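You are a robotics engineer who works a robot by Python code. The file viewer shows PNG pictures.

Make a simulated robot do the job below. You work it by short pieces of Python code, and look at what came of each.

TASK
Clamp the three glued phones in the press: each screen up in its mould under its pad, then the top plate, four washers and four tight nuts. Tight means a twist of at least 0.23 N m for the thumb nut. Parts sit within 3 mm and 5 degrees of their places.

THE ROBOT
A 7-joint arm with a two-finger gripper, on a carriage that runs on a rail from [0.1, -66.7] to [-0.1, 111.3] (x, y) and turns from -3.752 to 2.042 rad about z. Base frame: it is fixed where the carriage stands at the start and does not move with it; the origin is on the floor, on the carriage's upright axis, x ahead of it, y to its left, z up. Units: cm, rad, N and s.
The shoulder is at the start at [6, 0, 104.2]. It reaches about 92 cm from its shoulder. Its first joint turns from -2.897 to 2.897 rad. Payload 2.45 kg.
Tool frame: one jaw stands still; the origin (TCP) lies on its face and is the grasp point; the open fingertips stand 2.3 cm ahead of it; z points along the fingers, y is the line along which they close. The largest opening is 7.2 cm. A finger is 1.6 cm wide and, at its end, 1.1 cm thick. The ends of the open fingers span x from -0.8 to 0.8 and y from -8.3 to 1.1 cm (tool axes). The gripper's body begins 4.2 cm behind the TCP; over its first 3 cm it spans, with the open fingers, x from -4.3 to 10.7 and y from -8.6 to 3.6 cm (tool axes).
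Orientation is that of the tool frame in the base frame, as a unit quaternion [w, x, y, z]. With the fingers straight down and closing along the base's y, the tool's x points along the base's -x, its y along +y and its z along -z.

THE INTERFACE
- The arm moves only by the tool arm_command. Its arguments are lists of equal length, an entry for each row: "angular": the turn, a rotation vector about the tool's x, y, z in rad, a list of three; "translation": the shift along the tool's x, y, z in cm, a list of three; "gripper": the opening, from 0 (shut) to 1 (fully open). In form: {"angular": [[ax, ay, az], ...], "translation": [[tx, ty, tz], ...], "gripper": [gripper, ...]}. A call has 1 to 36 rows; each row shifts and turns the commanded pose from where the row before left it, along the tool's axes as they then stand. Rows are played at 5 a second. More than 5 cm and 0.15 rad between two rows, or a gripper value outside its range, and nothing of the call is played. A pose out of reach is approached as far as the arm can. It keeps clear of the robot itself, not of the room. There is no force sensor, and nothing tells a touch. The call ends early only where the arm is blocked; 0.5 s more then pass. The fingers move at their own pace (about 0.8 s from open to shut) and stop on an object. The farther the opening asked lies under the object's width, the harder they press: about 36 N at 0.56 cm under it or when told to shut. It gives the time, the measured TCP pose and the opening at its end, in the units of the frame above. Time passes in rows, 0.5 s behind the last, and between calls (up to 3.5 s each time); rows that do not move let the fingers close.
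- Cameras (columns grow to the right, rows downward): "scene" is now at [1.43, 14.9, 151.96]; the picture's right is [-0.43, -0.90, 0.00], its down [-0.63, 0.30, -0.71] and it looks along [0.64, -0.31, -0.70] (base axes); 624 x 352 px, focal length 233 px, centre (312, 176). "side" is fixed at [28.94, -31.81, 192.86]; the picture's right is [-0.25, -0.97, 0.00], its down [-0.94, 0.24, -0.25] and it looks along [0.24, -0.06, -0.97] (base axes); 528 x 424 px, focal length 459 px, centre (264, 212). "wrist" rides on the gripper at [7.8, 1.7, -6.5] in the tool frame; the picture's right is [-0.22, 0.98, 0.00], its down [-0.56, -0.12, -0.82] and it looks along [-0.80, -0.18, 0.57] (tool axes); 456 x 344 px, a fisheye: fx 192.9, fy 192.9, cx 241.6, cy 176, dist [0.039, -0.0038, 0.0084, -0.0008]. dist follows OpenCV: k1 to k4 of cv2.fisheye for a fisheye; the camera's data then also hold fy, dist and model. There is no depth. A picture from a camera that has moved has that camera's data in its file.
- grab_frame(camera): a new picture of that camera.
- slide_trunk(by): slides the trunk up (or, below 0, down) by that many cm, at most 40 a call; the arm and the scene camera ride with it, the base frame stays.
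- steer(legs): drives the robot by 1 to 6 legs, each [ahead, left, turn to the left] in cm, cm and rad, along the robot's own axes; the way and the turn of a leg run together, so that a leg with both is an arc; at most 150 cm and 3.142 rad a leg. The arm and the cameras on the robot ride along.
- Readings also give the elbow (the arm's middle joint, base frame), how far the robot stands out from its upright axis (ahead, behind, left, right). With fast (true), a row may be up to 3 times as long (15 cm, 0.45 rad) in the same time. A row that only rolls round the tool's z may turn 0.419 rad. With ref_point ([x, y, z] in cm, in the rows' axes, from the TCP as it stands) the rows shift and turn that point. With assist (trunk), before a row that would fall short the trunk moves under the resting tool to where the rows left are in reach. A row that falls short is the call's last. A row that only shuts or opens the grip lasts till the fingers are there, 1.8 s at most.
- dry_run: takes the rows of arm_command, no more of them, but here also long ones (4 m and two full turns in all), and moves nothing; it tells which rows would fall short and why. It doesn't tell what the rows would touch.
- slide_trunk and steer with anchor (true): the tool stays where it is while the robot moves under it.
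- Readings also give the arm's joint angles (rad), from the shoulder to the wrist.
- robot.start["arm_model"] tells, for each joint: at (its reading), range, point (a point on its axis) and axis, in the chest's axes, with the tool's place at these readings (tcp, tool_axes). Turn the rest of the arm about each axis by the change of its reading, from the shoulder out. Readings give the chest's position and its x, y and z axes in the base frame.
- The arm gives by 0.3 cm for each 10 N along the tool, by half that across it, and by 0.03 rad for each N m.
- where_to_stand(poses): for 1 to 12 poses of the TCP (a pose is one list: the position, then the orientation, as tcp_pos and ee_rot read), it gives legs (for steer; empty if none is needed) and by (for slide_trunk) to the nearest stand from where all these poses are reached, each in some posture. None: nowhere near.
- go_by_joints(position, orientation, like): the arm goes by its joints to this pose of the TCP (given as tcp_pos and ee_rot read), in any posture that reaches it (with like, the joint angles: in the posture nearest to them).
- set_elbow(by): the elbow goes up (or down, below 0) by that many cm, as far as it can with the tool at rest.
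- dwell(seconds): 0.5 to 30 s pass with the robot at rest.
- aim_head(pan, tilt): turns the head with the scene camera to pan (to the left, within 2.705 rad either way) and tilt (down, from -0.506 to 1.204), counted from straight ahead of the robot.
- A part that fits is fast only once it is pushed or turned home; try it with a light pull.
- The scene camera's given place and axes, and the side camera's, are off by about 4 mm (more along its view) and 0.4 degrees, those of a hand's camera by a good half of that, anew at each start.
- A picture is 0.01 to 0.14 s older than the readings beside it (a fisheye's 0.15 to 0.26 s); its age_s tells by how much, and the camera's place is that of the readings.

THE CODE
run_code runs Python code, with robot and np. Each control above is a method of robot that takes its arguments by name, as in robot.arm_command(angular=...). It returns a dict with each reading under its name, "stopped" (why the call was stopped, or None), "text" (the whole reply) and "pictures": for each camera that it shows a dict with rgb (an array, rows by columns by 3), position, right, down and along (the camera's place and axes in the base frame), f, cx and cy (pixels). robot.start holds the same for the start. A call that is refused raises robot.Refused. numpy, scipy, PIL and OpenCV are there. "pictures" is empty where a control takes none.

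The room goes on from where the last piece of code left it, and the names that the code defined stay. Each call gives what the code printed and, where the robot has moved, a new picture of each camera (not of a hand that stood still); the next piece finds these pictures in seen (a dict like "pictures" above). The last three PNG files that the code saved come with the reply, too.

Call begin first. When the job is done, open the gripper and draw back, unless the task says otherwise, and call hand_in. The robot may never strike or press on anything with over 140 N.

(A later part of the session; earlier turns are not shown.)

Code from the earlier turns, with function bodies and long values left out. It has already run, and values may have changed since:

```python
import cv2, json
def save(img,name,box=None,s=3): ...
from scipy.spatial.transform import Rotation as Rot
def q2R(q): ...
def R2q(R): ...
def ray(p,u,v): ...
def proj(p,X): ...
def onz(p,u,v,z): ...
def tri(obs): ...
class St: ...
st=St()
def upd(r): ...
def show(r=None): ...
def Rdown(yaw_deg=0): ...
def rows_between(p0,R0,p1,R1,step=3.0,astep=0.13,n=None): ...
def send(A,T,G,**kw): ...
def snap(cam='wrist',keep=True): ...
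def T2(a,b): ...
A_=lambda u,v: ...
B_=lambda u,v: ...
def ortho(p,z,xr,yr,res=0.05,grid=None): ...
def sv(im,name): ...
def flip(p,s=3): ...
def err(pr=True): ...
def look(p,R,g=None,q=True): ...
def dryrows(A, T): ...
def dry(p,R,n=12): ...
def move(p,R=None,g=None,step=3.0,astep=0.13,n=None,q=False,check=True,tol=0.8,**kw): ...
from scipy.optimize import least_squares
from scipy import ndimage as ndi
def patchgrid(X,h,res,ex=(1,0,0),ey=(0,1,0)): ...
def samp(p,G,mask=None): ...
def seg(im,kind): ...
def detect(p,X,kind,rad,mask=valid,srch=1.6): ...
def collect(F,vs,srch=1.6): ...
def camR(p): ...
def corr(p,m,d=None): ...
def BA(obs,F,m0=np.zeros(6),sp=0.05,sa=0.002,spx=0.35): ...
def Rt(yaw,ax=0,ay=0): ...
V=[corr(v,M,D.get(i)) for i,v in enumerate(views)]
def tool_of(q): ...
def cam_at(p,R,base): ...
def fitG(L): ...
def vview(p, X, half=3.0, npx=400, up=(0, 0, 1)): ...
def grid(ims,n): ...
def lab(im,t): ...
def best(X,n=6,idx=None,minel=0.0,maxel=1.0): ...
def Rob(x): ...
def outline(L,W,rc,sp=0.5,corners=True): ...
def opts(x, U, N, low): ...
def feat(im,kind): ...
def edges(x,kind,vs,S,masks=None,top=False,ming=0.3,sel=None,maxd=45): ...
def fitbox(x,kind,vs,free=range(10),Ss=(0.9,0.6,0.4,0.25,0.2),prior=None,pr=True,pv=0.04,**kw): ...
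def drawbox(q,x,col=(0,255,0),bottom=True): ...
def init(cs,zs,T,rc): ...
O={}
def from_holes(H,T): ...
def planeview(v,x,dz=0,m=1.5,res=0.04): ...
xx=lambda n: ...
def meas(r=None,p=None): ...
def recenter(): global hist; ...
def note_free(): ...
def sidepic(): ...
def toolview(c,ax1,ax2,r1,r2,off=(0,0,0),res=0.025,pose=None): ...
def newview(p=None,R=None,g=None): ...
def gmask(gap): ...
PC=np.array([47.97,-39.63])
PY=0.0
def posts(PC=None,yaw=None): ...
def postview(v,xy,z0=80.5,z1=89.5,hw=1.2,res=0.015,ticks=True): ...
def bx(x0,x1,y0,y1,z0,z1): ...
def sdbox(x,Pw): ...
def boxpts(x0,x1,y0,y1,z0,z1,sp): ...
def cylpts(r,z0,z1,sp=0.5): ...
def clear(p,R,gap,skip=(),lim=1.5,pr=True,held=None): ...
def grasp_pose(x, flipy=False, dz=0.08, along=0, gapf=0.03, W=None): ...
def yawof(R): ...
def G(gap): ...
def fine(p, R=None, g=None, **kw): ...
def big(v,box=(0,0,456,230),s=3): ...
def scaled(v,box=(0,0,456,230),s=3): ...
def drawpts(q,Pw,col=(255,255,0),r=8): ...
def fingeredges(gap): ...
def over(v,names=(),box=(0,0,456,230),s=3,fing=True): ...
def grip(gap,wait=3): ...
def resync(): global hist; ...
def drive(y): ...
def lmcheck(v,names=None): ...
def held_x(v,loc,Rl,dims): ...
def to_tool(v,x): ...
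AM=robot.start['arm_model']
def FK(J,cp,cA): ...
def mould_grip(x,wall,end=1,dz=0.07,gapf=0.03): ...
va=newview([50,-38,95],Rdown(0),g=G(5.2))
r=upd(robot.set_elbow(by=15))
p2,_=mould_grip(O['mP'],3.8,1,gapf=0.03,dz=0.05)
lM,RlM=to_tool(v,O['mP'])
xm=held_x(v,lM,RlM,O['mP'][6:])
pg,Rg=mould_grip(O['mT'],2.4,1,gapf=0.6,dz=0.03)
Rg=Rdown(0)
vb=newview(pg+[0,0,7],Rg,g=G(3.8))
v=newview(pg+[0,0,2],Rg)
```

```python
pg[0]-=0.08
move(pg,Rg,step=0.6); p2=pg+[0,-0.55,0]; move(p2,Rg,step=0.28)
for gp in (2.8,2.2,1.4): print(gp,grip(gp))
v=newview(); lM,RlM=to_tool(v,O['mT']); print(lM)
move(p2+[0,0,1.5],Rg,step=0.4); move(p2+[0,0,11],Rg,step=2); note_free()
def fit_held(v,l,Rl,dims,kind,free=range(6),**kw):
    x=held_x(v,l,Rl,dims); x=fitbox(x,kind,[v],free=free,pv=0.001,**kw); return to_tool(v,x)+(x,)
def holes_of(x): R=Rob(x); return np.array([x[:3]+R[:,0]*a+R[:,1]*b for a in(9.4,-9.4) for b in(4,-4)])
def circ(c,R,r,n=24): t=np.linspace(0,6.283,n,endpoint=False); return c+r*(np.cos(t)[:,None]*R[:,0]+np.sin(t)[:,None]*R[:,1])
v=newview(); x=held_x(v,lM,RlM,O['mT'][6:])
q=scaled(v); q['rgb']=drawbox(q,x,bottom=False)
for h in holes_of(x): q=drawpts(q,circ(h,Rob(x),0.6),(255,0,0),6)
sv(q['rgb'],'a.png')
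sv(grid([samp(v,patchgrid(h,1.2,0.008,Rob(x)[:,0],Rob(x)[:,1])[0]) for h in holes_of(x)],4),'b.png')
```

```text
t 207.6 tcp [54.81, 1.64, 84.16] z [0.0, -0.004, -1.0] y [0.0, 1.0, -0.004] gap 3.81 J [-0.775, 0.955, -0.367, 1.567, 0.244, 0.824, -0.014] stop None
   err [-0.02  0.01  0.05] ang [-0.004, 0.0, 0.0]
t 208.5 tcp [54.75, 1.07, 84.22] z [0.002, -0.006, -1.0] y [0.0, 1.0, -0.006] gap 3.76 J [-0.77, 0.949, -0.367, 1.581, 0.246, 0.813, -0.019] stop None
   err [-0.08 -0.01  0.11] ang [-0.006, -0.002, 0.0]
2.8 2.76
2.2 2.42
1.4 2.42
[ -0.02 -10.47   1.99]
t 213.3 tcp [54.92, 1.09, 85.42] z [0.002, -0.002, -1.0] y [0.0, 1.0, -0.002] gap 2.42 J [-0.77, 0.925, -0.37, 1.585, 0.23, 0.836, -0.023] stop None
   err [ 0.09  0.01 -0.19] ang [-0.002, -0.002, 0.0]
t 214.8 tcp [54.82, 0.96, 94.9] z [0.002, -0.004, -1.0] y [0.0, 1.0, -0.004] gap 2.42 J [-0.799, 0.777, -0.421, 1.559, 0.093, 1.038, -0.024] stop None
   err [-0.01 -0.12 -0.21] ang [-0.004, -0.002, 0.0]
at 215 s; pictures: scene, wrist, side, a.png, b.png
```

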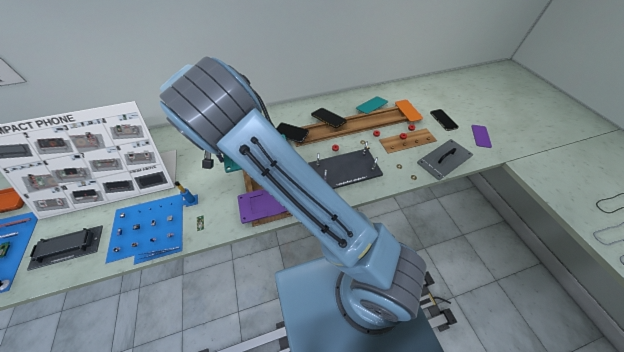

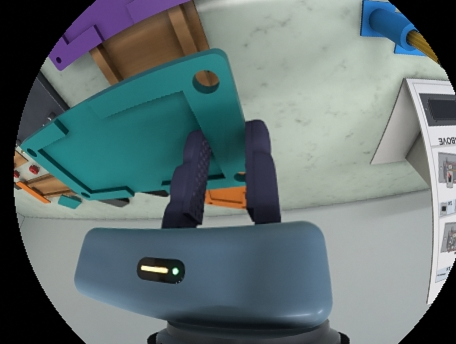

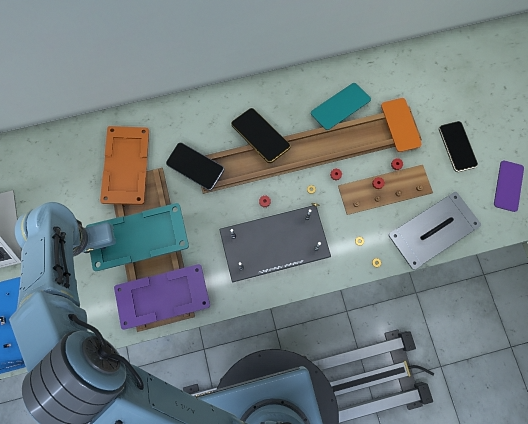

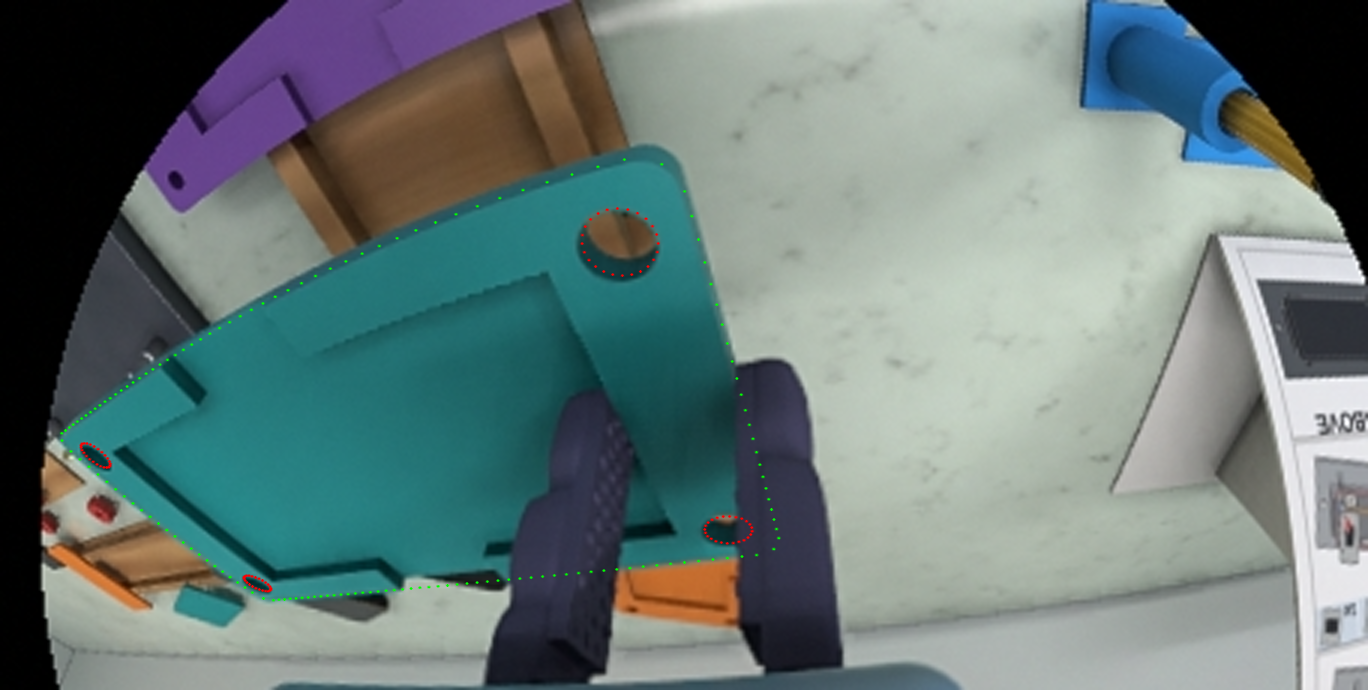

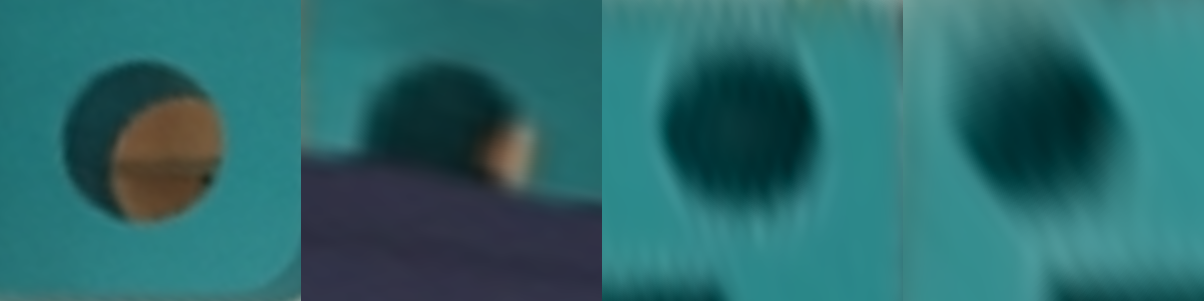

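```python
def hole_edges(v,c,R,r,S=0.22,n=32):
    t=np.linspace(0,2*np.pi,n,endpoint=False); dirs=np.cos(t)[:,None]*R[:,0]+np.sin(t)[:,None]*R[:,1]
    Pp=c+r*dirs; uv=proj(v,Pp); tg=proj(v,Pp+0.02*np.cross(R[:,2],dirs))-uv; tg/=np.linalg.norm(tg,axis=1,keepdims=True)
    nn=(proj(v,Pp+0.02*dirs)-uv)/0.02; n_=np.c_[tg[:,1],-tg[:,0]]; sc=(n_*nn).sum(1); n_*=np.sign(sc)[:,None]; sc=abs(sc)
    ss=np.arange(-10,10.01,0.25); Q=(uv[:,None]+ss[None,:,None]*n_[:,None]).astype(np.float32)
    prof=cv2.remap(v['rgb'].astype(np.float32),Q[...,0],Q[...,1],cv2.INTER_CUBIC); mm=cv2.remap(v['mask'].astype(np.uint8),Q[...,0],Q[...,1],cv2.INTER_NEAREST)
    g=np.linalg.norm(ndi.gaussian_filter1d(prof,2.0,axis=1,order=1),axis=2)*4; out=[]
    for j in range(n):
        Sp=np.clip(S*sc[j],1.3,8); w=abs(ss)<=Sp
        if not mm[j][abs(ss)<=Sp+1].all(): continue
        gg=np.where(w,g[j],-9); k=gg.argmax()
        if gg[k]<7 or gg[k-1]==-9 or gg[k+1]==-9: continue
        d=0.5*(gg[k-1]-gg[k+1])/(gg[k-1]-2*gg[k]+gg[k+1]-1e-9)
        out.append((t[j],*(uv[j]+n_[j]*(ss[k]+d*.25)),*n_[j],min(1,np.sqrt(sc[j]*r*2*np.pi/n))))
    return np.array(out).reshape(-1,6)
def fit_holes(vs,x,r,free=range(6),Ss=(0.22,0.15,0.1),sg=(0.3,0.3,0.15,0.03,0.03,0.03),fitr=True):
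    x=x.copy(); x0=x.copy(); free=list(free)
    for S in Ss:
        E=[[hole_edges(v,h,Rob(x),r,S) for h in holes_of(x)] for v in vs]
        def res(z):
            y=x.copy(); y[free]=z[:-1]; R=Rob(y); o=[]
            for v,Ev in zip(vs,E):
                for h,e in zip(holes_of(y),Ev):
                    if len(e): o.append(((proj(v,h+z[-1]*(np.cos(e[:,:1])*R[:,0]+np.sin(e[:,:1])*R[:,1]))-e[:,1:3])*e[:,3:5]).sum(1)*e[:,5]/0.2)
            return np.r_[np.concatenate(o),((y-x0)[:6]/np.array(sg))[free],(z[-1]-r)/(0.1 if fitr else 0.002)]
        s=least_squares(res,np.r_[x[free],r],loss='soft_l1',x_scale='jac'); x[free]=s.x[:-1]; r=s.x[-1]
    print('holes n',[[len(e) for e in Ev] for Ev in E],'r',round(r,3),'med px',np.median(abs(s.fun))*0.2,'sd',np.sqrt(np.diag(np.linalg.inv(s.jac.T@s.jac))).round(4).tolist())
    return x,r
def pr_tool(l,Rl,R0): print('in tool',l.round(3),np.degrees(Rot.from_matrix(Rl@R0.T).as_rotvec()).round(2))
RM0=np.array([[0,1,0],[1,0,0],[0,0,-1.]])
x,rT=fit_holes([v],x,0.63); lM,RlM=to_tool(v,x); pr_tool(lM,RlM,RM0)
def place_pose(l,Rl,c,Rw): 
    R=Rw@Rl.T; return np.array(c)-R@l,R
def Rz(a): return Rot.from_euler('z',a).as_matrix()
RW=Rz(np.pi/2+PY)
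p,R=place_pose(lM,RlM,[*PC,88.55+0.8+1.0],RW); print(p,yawof(R))
move(p+[0,0,3],R); note_free()
v=newview(p,R); note_free(); err()
def show_hp(v,x,r):
    q=scaled(v); q['rgb']=drawbox(q,x,bottom=False)
    for h in holes_of(x): q=drawpts(q,circ(h,Rob(x),r),(255,0,0),6)
    for xy in posts().values(): q=drawpts(q,circ(np.r_[xy,88.55],np.eye(3),0.3),(255,255,0),6)
    q['rgb']=drawbox(q,O['base'],(0,255,255),bottom=False)
    return q['rgb']
x=held_x(v,lM,RlM,O['mT'][6:]); print(x[:3],np.degrees(x[3:6])); sv(show_hp(v,x,rT),'a.png')
```

```text
holes n [[32, 13, 32, 32]] r 0.637 med px 0.06412948355435624 sd [0.0066, 0.0057, 0.0076, 0.0004, 0.0007, 0.0011, 0.002]
in tool [ -0.08 -10.53   1.95] [-0.28  0.11  0.  ]
[ 47.89 -29.09  92.25] 0.003603216245756561
t 217.9 tcp [47.82, -29.17, 95.15] z [0.002, -0.002, -1.0] y [0.0, 1.0, -0.002] gap 2.42 J [-0.316, 0.494, -0.428, 2.124, 0.178, 0.686, -0.538] stop None
   err [-0.07 -0.08 -0.1 ] ang [0.0028, -0.0001, -0.0001]
   err [ 0.04 -0.17 -0.05] ang [0.0026, -0.0001, -0.0001]
[ 47.97 -39.7   90.3 ] [89.97 -0.1   0.03]
at 219 s; pictures: scene, wrist, side, a.png
```

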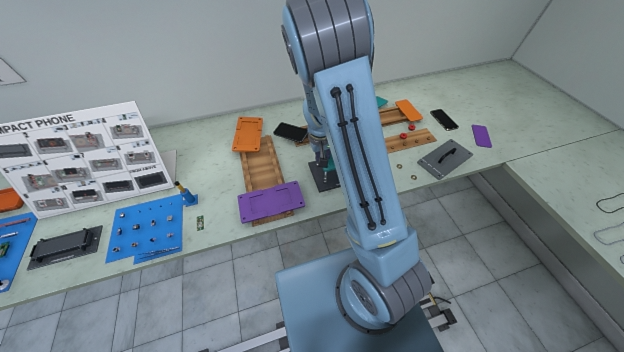

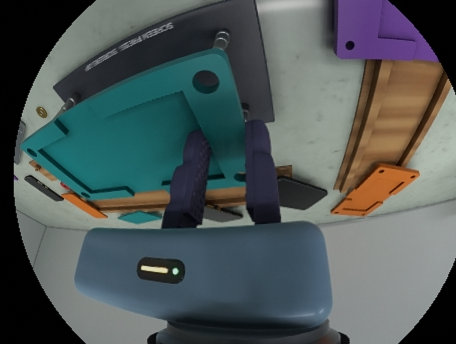

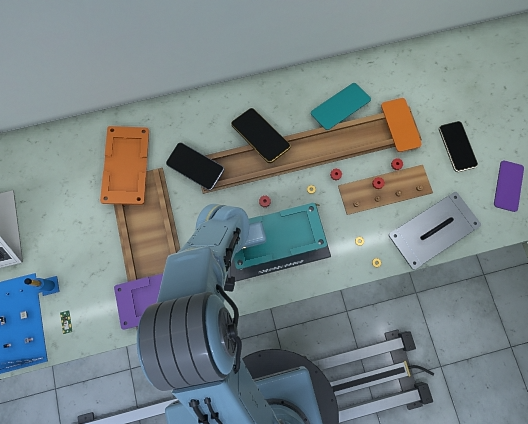

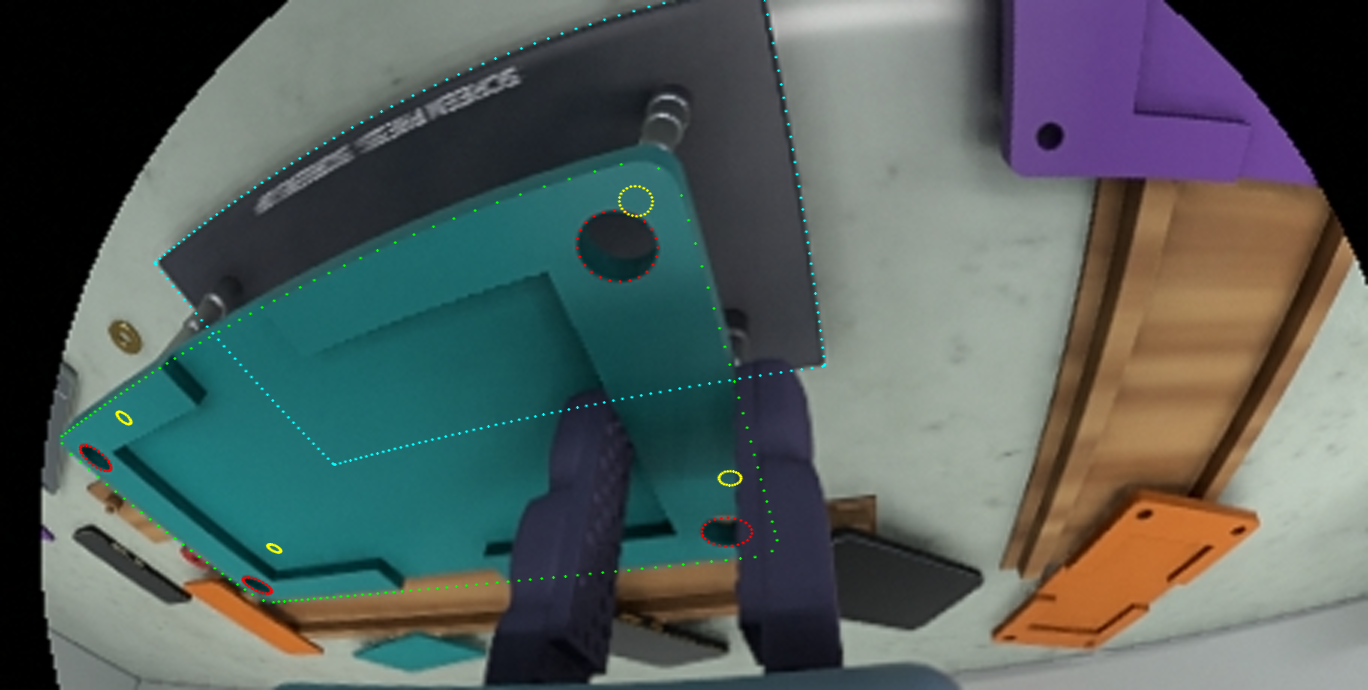

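```python
def maskout(v,xs,d=3):
    m=v['mask'].astype(np.uint8).copy(); k=np.zeros_like(m)
    for x in xs:
        U,N=outline(x[6],x[7],x[9],0.4); ang=np.arctan2(*(opts(np.r_[0,0,0,0,0,0,x[6:]],U,N,np.zeros(len(U)))[0][:,1::-1].T)); o=np.argsort(ang)
        for lo in (0,0.5,1): cv2.fillPoly(k,[proj(v,opts(x,U[o],N[o],np.full(len(U),lo))[0]).round().astype(np.int32)],1)
    q=dict(v); q['mask']=(m>0)&~ndi.binary_dilation(k>0,iterations=d); return q
def localize(v,xs=(),pr=True):
    xb=fitbox(O['base'],'base',[maskout(v,xs)],free=range(6),prior=[.07,.07,.08,.002,.002,.002,1,1,1,1],Ss=(0.3,0.2),pv=0.001,pr=False)
    Gm=Rob(O['base'])@Rob(xb).T; q=dict(v); q['position']=O['base'][:3]+Gm@(v['position']-xb[:3]); q['right'],q['down'],q['along']=(Gm@camR(v)).T
    if pr: print('   loc shift',(tool_of(q)[0]-tool_of(v)[0]).round(3),np.degrees(Rot.from_matrix(Gm).as_rotvec()).round(2))
    return q
def mstate(l,Rl,dims,name=None,r=0.6,extra=()):
    v=newview(); v=localize(v,[held_x(v,l,Rl,dims)]+list(extra)); x=held_x(v,l,Rl,dims)
    H=holes_of(x); Ps=np.array(list(posts().values())); d=np.array([h[:2]-Ps[np.linalg.norm(Ps-h[:2],axis=1).argmin()] for h in H])
    print('   held c',x[:3].round(2),'ypr',np.degrees(x[3:6]).round(2),'hole-post',d.round(2).tolist(),'zerr',round(tool_of(v)[0][2]-st.cp[2],2))
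    if name: sv(show_hp(v,x,r),name)
    return v,x
def mcorrect(x,dz=0,k=1.0,step=0.3):
    Gm=Rot.from_rotvec(k*Rot.from_matrix(RW@Rob(x).T).as_rotvec()).as_matrix(); c=x[:3]; t=np.r_[k*(PC-c[:2]),dz]
    move(Gm@(st.cp-c)+c+t,Gm@st.cR,step=step,q=True)
v,x=mstate(lM,RlM,O['mT'][6:])
mcorrect(x,-0.7); v,x=mstate(lM,RlM,O['mT'][6:])
mcorrect(x,-0.6,k=0.6); v,x=mstate(lM,RlM,O['mT'][6:],'a.png',rT)
move(st.cp+[0,0,-0.7],step=0.3,q=True); v,x=mstate(lM,RlM,O['mT'][6:],'b.png',rT)
```

```text
loc shift [-0.05 -0.04  0.12] [ 0.02 -0.   -0.02]
   held c [ 47.91 -39.74  90.42] ypr [89.95 -0.12  0.02] hole-post [[-0.05, -0.11], [-0.05, -0.11], [-0.07, -0.11], [-0.07, -0.11]] zerr 0.1
   loc shift [ 0.02 -0.11 -0.03] [ 0.06 -0.02 -0.09]
   held c [ 47.84 -39.69  89.67] ypr [89.93 -0.14  0.06] hole-post [[-0.11, -0.06], [-0.11, -0.07], [-0.14, -0.06], [-0.14, -0.07]] zerr 0.07
   loc shift [-0.02 -0.02  0.03] [ 0.07 -0.03 -0.05]
   held c [ 47.92 -39.57  89.08] ypr [89.96  0.13  0.12] hole-post [[-0.05, 0.06], [-0.05, 0.06], [-0.06, 0.06], [-0.06, 0.06]] zerr 0.05
   loc shift [-0.08 -0.04  0.02] [ 0.09 -0.03 -0.1 ]
   held c [ 47.9  -39.49  88.33] ypr [89.97  0.18  0.2 ] hole-post [[-0.06, 0.14], [-0.06, 0.13], [-0.07, 0.14], [-0.07, 0.13]] zerr -0.01
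at 224 s; pictures: scene, wrist, side, a.png, b.png
```

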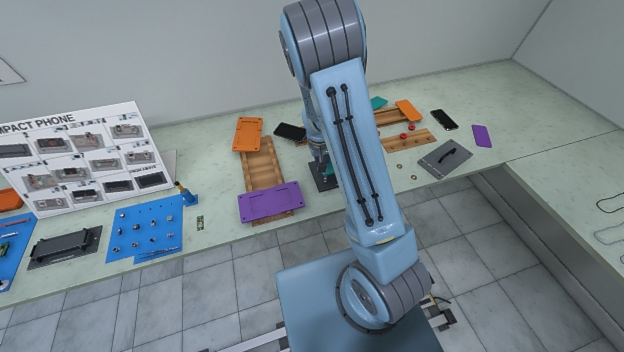

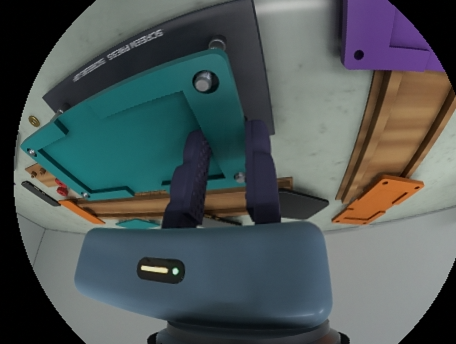

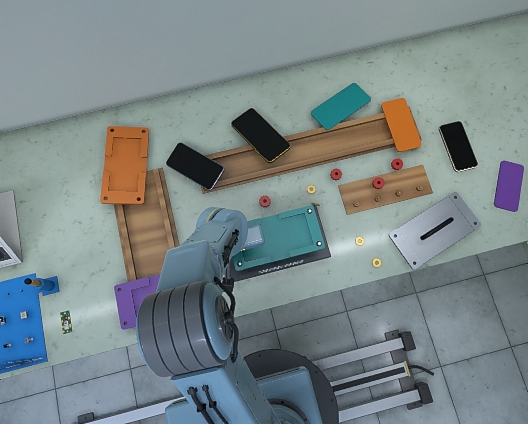

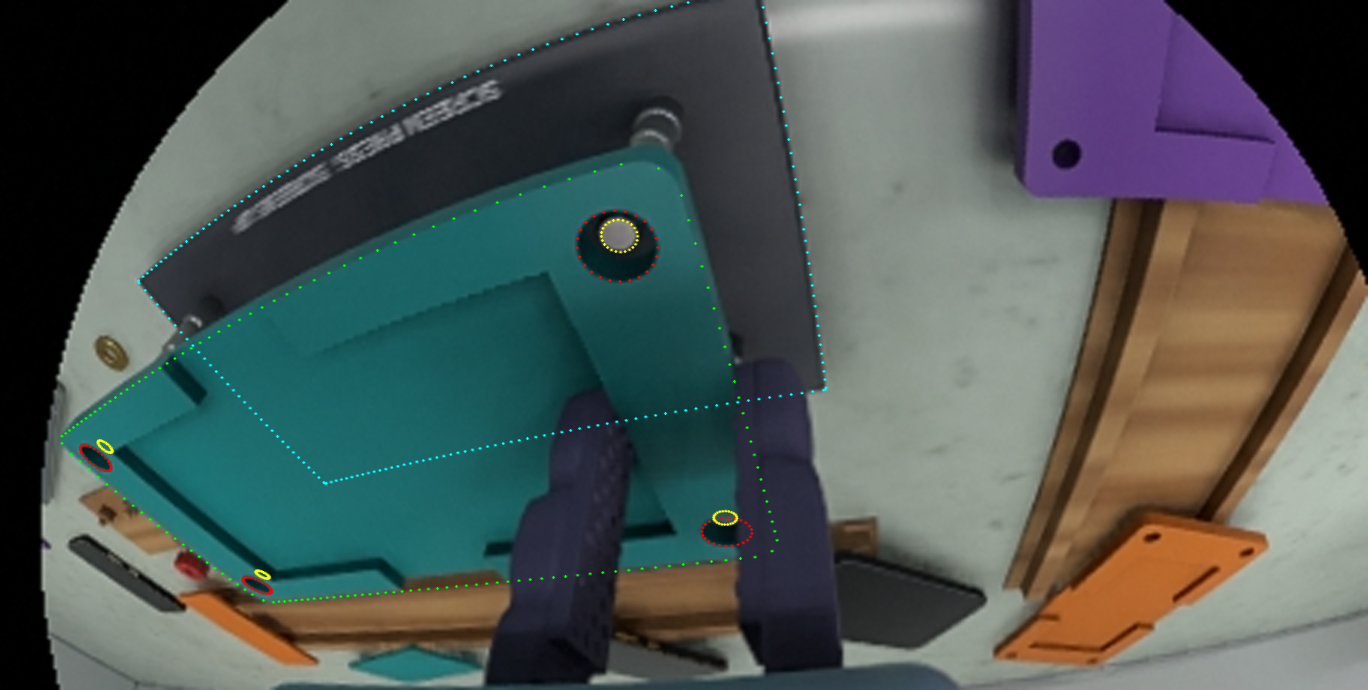

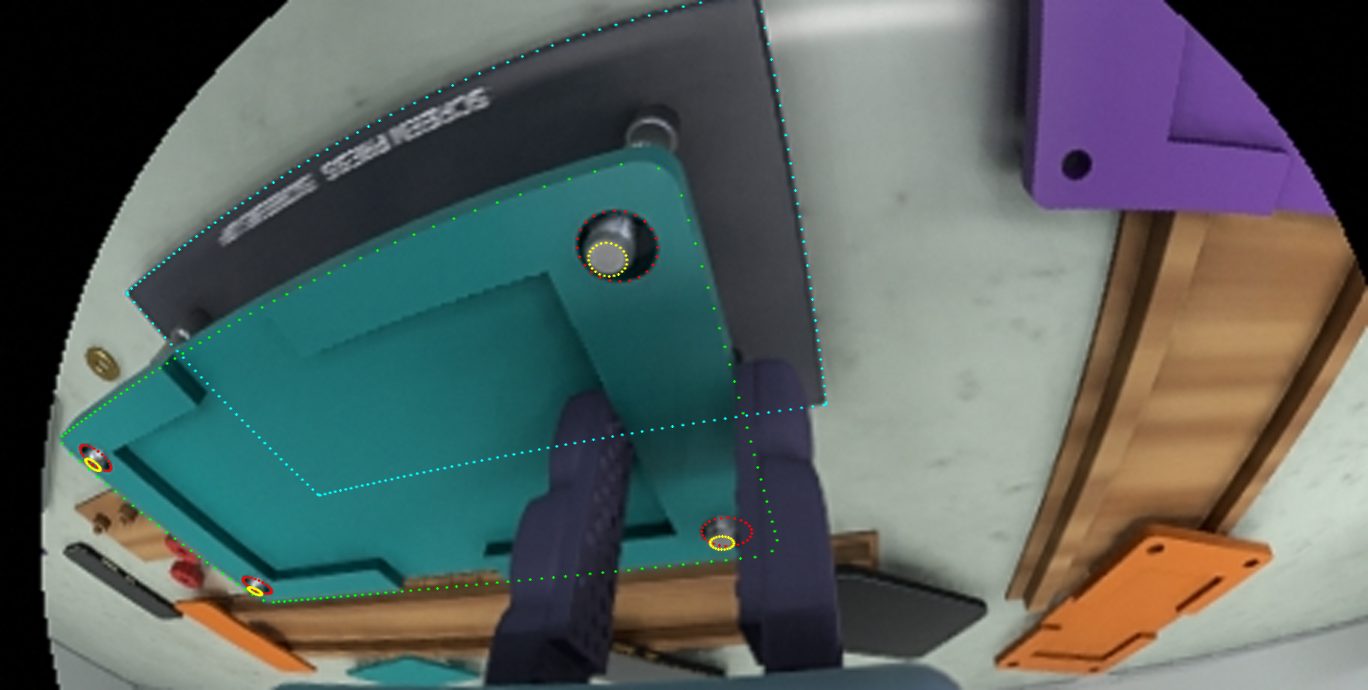

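```python
mcorrect(x,-2.8,k=0.7,step=0.7); v,x=mstate(lM,RlM,O['mT'][6:])
mcorrect(x,-1.4,k=0.7,step=0.4); v,x=mstate(lM,RlM,O['mT'][6:])
mcorrect(x,-0.5,k=0.7,step=0.3); v,x=mstate(lM,RlM,O['mT'][6:])
mcorrect(x,-0.8,k=0.5,step=0.2); v,x=mstate(lM,RlM,O['mT'][6:],'a.png',rT); show()
```

```text
loc shift [-0.15  0.02  0.06] [ 0.07 -0.03  0.01]
   held c [ 47.88 -39.62  85.59] ypr [89.86  0.14 -0.22] hole-post [[-0.07, 0.02], [-0.07, 0.0], [-0.11, 0.02], [-0.11, 0.0]] zerr 0.04
   loc shift [-0.12 -0.05  0.05] [ 0.09 -0.04  0.01]
   held c [ 47.95 -39.65  84.09] ypr [89.92  0.09 -0.27] hole-post [[-0.0, -0.02], [-0.0, -0.03], [-0.03, -0.02], [-0.03, -0.03]] zerr -0.07
   loc shift [-0.14  0.01  0.09] [ 0.06 -0.03  0.01]
   held c [ 47.99 -39.63  83.58] ypr [89.96 -0.23  0.22] hole-post [[0.02, 0.01], [0.02, 0.0], [0.01, 0.01], [0.01, 0.0]] zerr -0.03
   loc shift [-0.1  -0.03  0.04] [ 0.11 -0.05 -0.03]
   held c [ 47.87 -39.63  82.86] ypr [89.9  -0.28  0.46] hole-post [[-0.09, 0.01], [-0.09, -0.01], [-0.12, 0.01], [-0.12, -0.01]] zerr 0.08
t 230.0 tcp [47.97, -29.11, 84.79] z [-0.008, -0.002, -1.0] y [0.002, 1.0, -0.002] gap 2.42 J [-0.171, 0.712, -0.244, 2.149, 0.391, 0.391, -0.576] stop None
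at 230 s; pictures: scene, wrist, side, a.png
```

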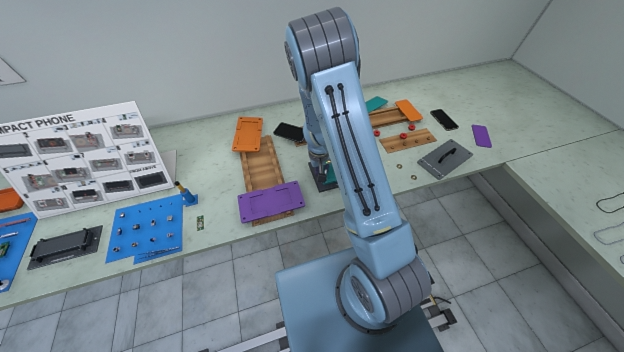

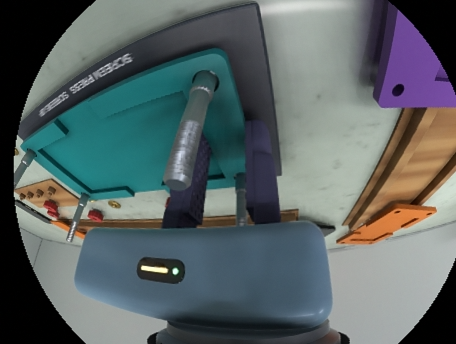

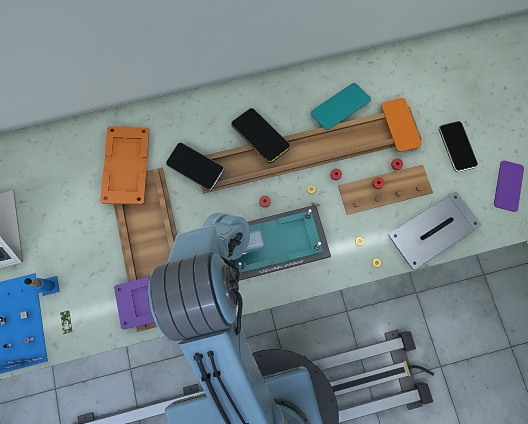

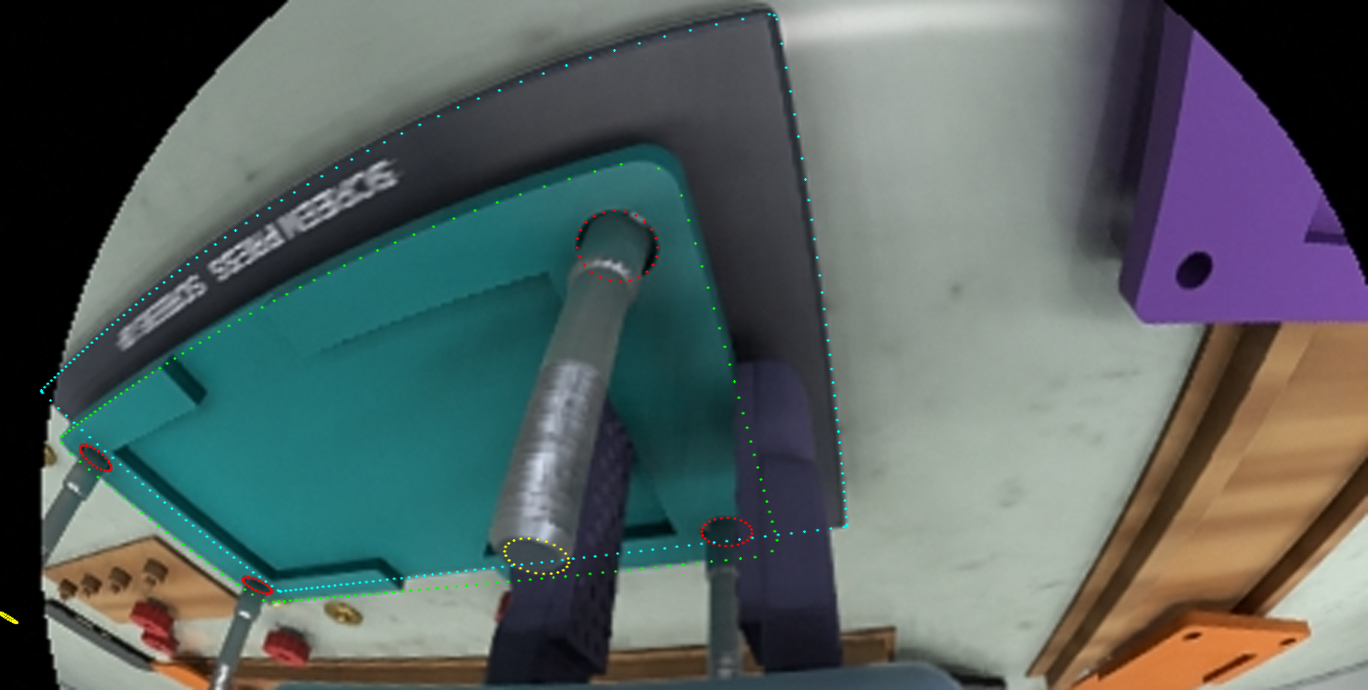

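```python
mcorrect(x,-0.85,k=0.4,step=0.2); v,x=mstate(lM,RlM,O['mT'][6:]); err()
print(grip(3.6)); move(st.cp+[0,0.4,0.15],step=0.4,q=True)
move(st.cp+[0,0,10],step=2); note_free()
O['mT']=np.array([*PC,81.96,np.pi/2,0,0,21.2,10.6,0.8,0.7])
vs=[localize(newview(p,R),[O['mT']]) for p,R in (([52,-38,94],Rdown(0)),([48,-36,94],Rdown(90)),([48,-42,94],Rdown(-90)))]; note_free()
x,r_=fit_holes(vs[:1],O['mT'],0.637,free=[0,1,2,3]); print(x[:4])
for q_ in vs: pass
sv(grid([planeview(q_,O['mT'],res=0.02,m=0.5) for q_ in vs[:2]],1),'a.png')
```

```text
loc shift [-0.17 -0.08  0.12] [ 0.07 -0.04  0.08]
   held c [ 47.87 -39.64  82.24] ypr [90.13  0.28  0.08] hole-post [[-0.12, -0.02], [-0.12, 0.0], [-0.08, -0.02], [-0.08, 0.0]] zerr 0.22
   err [-0.14  0.01  0.1 ] ang [-0.005, 0.0044, -0.0039]
3.6
t 235.0 tcp [48.19, -28.67, 93.94] z [0.0, -0.012, -1.0] y [-0.002, 1.0, -0.012] gap 3.6 J [-0.319, 0.524, -0.417, 2.124, 0.202, 0.653, -0.527] stop None
   err [ 0.08 -0.02 -0.08] ang [-0.005, 0.0044, -0.0039]
   loc shift [-0.03 -0.07 -0.  ] [-0.03  0.02 -0.04]
   loc shift [0.02 0.03 0.  ] [ 0.07 -0.    0.05]
   loc shift [ 0.08 -0.03  0.01] [-0.06  0.04  0.03]
holes n [[0, 23, 22, 18]] r 0.611 med px 0.13104465951996538 sd [0.0074, 0.0068, 0.0186, 0.0006, 0.0073]
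[ 47.99 -39.67  82.05   1.57]
at 246 s; pictures: scene, wrist, side, a.png
```

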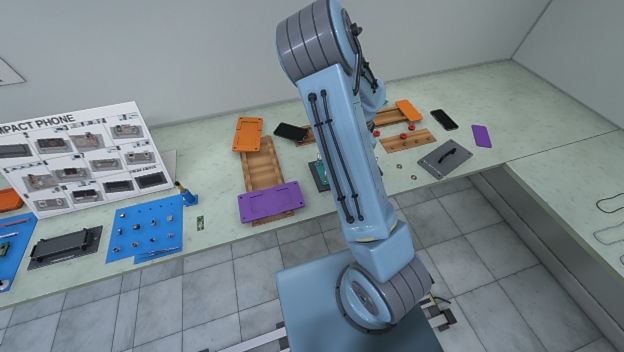

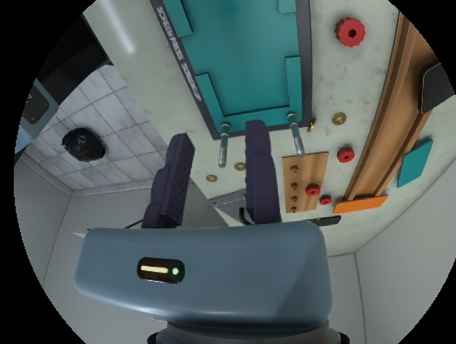

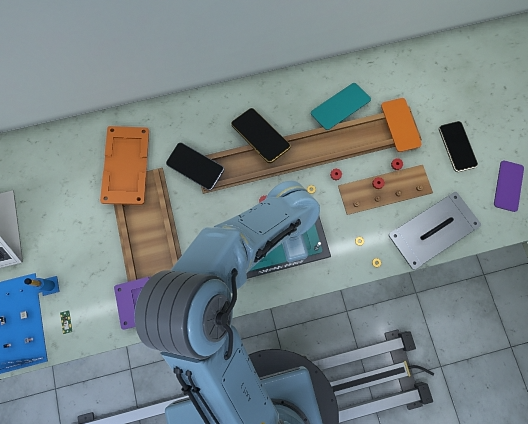

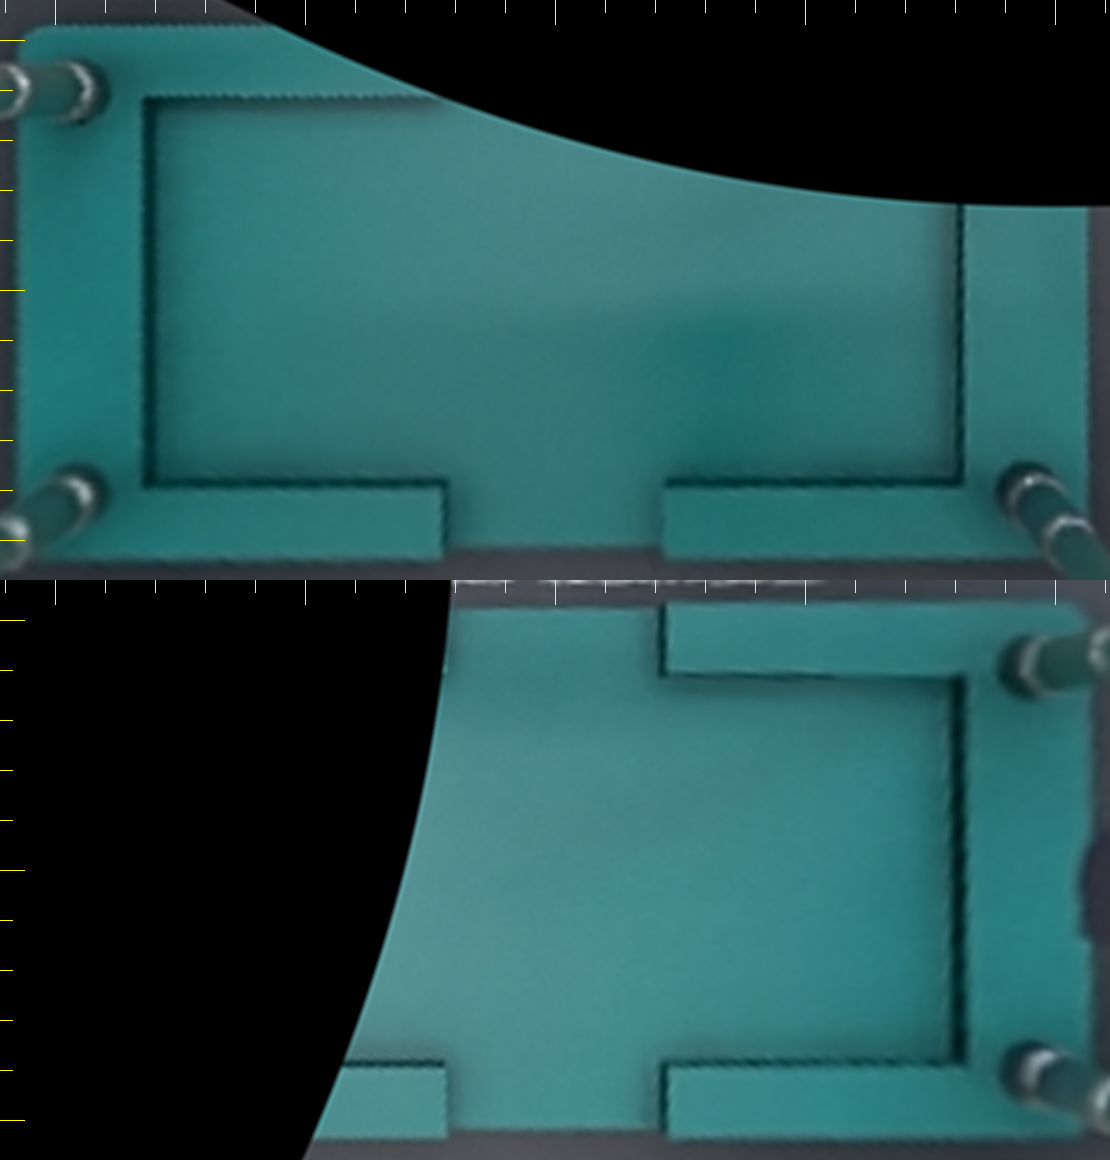

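```python
O['mT'][2]=82.04; O['mT'][8]=0.88
move([55,-42,100],Rdown(0),q=True); drive(-52)
r=upd(robot.set_elbow(by=15)); print(r['elbow'])
i0=len(V)
for p,R in (([66,-47,90],Rdown(26)),([76,-41,88],Rdown(26)),([76,-47,89],Rdown(100)),([73,-41,89],Rdown(-65)),([78,-62,88],Rdown(-68)),([78,-64,88],Rdown(20))):
    try: newview(p,R,g=0.0); note_free(); print(st.r['joint angles'])
    except RuntimeError as e: print(e)
sv(grid([over(v,['phC','padT'],s=1.5,fing=False) for v in V[i0:]],2),'a.png')
```

```text
robot [-0.14, -51.88, 0.002] None
[29.88, -55.63, 136.9]
[-0.112, 0.876, -0.054, 1.431, -0.201, 0.979, -0.675]
[-0.176, 1.218, -0.077, 0.731, -0.325, 1.417, -0.737]
[-0.01, 1.175, 0.159, 0.812, -0.553, 1.377, -1.993]
[-0.335, 1.126, -0.426, 0.991, 0.068, 1.297, 0.712]
[0.052, 1.346, -0.426, 0.485, -0.056, 1.616, 0.452]
[0.131, 1.356, -0.209, 0.429, -0.278, 1.634, -1.052]
at 272 s; pictures: scene, wrist, side, a.png
```

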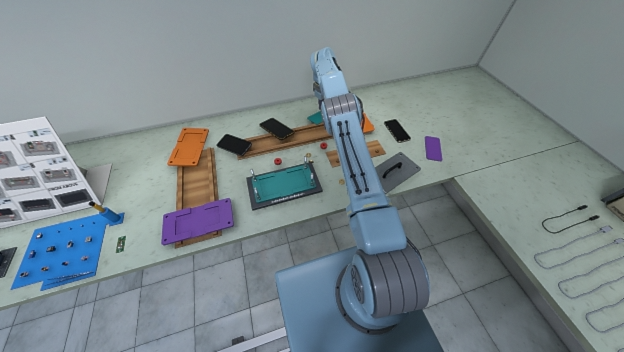

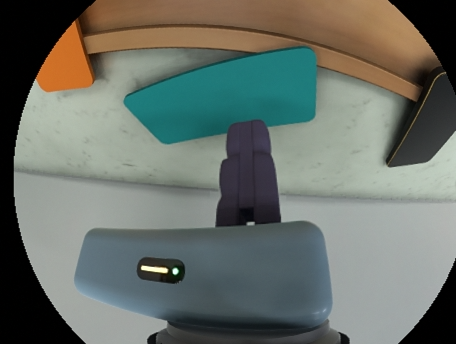

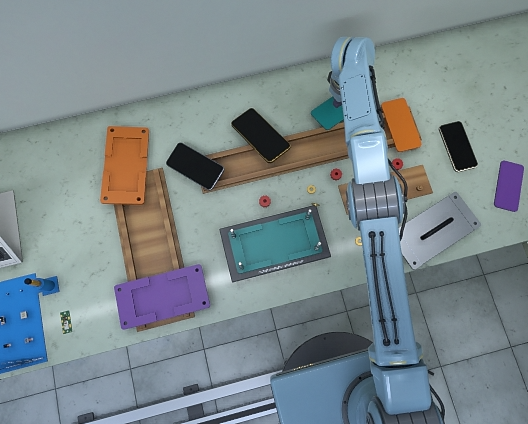

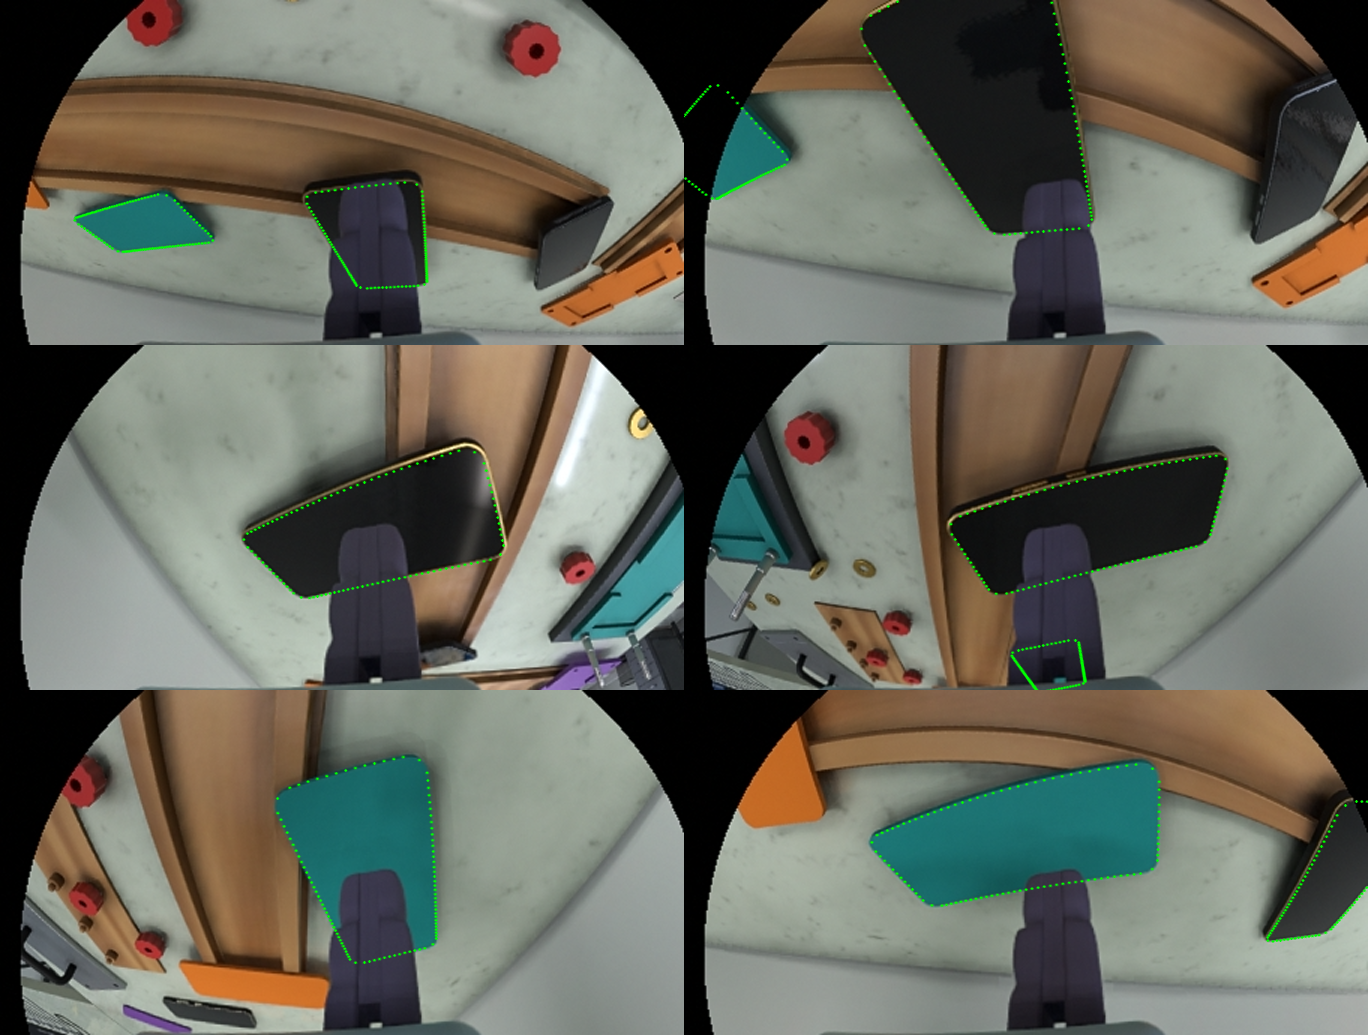

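```python
def fblue(prof): return 1-np.clip((prof[...,2]-30)/100,-0.1,1.2)
x=O['phC'].copy(); x[6:]=[16.15,7.6,0.85,1.05]; x[2]+=0.03
vsC=V[i0:]+[V[i] for i in (5,6,7,8,10,17)]
x=fitbox(x,fblue,vsC,Ss=(0.2,0.15,0.12),ming=0.15); O['phC']=x
x=O['padT'].copy(); x[8]=0.4
def ft2(prof): return np.clip(((prof[...,1]+prof[...,2])/2-prof[...,0]+10)/(prof.mean(-1)+20),-0.3,1.3)
def fr(prof): return 1-np.clip((prof[...,0]-20)/110,-0.1,1.3)
x=fitbox(x,fr,V[i0:]+[V[i] for i in (5,6,7,8,16)],Ss=(0.25,0.15,0.12),ming=0.15); O['padT']=x
x=fitbox(O['phB'],fblue,[V[i] for i in (4,5,8,9,10,27,31)]+V[i0:i0+2],Ss=(0.2,0.15,0.12),ming=0.15); O['phB']=x
sv(grid([drawbox(vview(V[i0+2],O['phC'][:3],9,680),O['phC']),drawbox(vview(V[i0+3],O['phC'][:3],9,680),O['phC']),drawbox(vview(V[i0+4],O['padT'][:3],9,680),O['padT']),drawbox(vview(V[i0+5],O['padT'][:3],9,680),O['padT'])],2),'a.png')
```

```text
c [ 76.41 -43.2   81.95] ypr [-153.83   -7.92   -3.92] LWT rc [16.05  7.55  0.91  1.  ] n 638 views 11 med 0.11 inl 0.97
c [ 79.41 -66.12  81.09] ypr [112.38  -3.12   8.02] LWT rc [15.84  7.33  0.37  0.93] n 459 views 9 med 0.08 inl 0.97
c [ 72.19 -24.67  82.04] ypr [-137.7    -7.89    8.51] LWT rc [14.52  6.93  0.96  0.96] n 354 views 9 med 0.1 inl 0.97
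at 272 s; pictures: a.png
```

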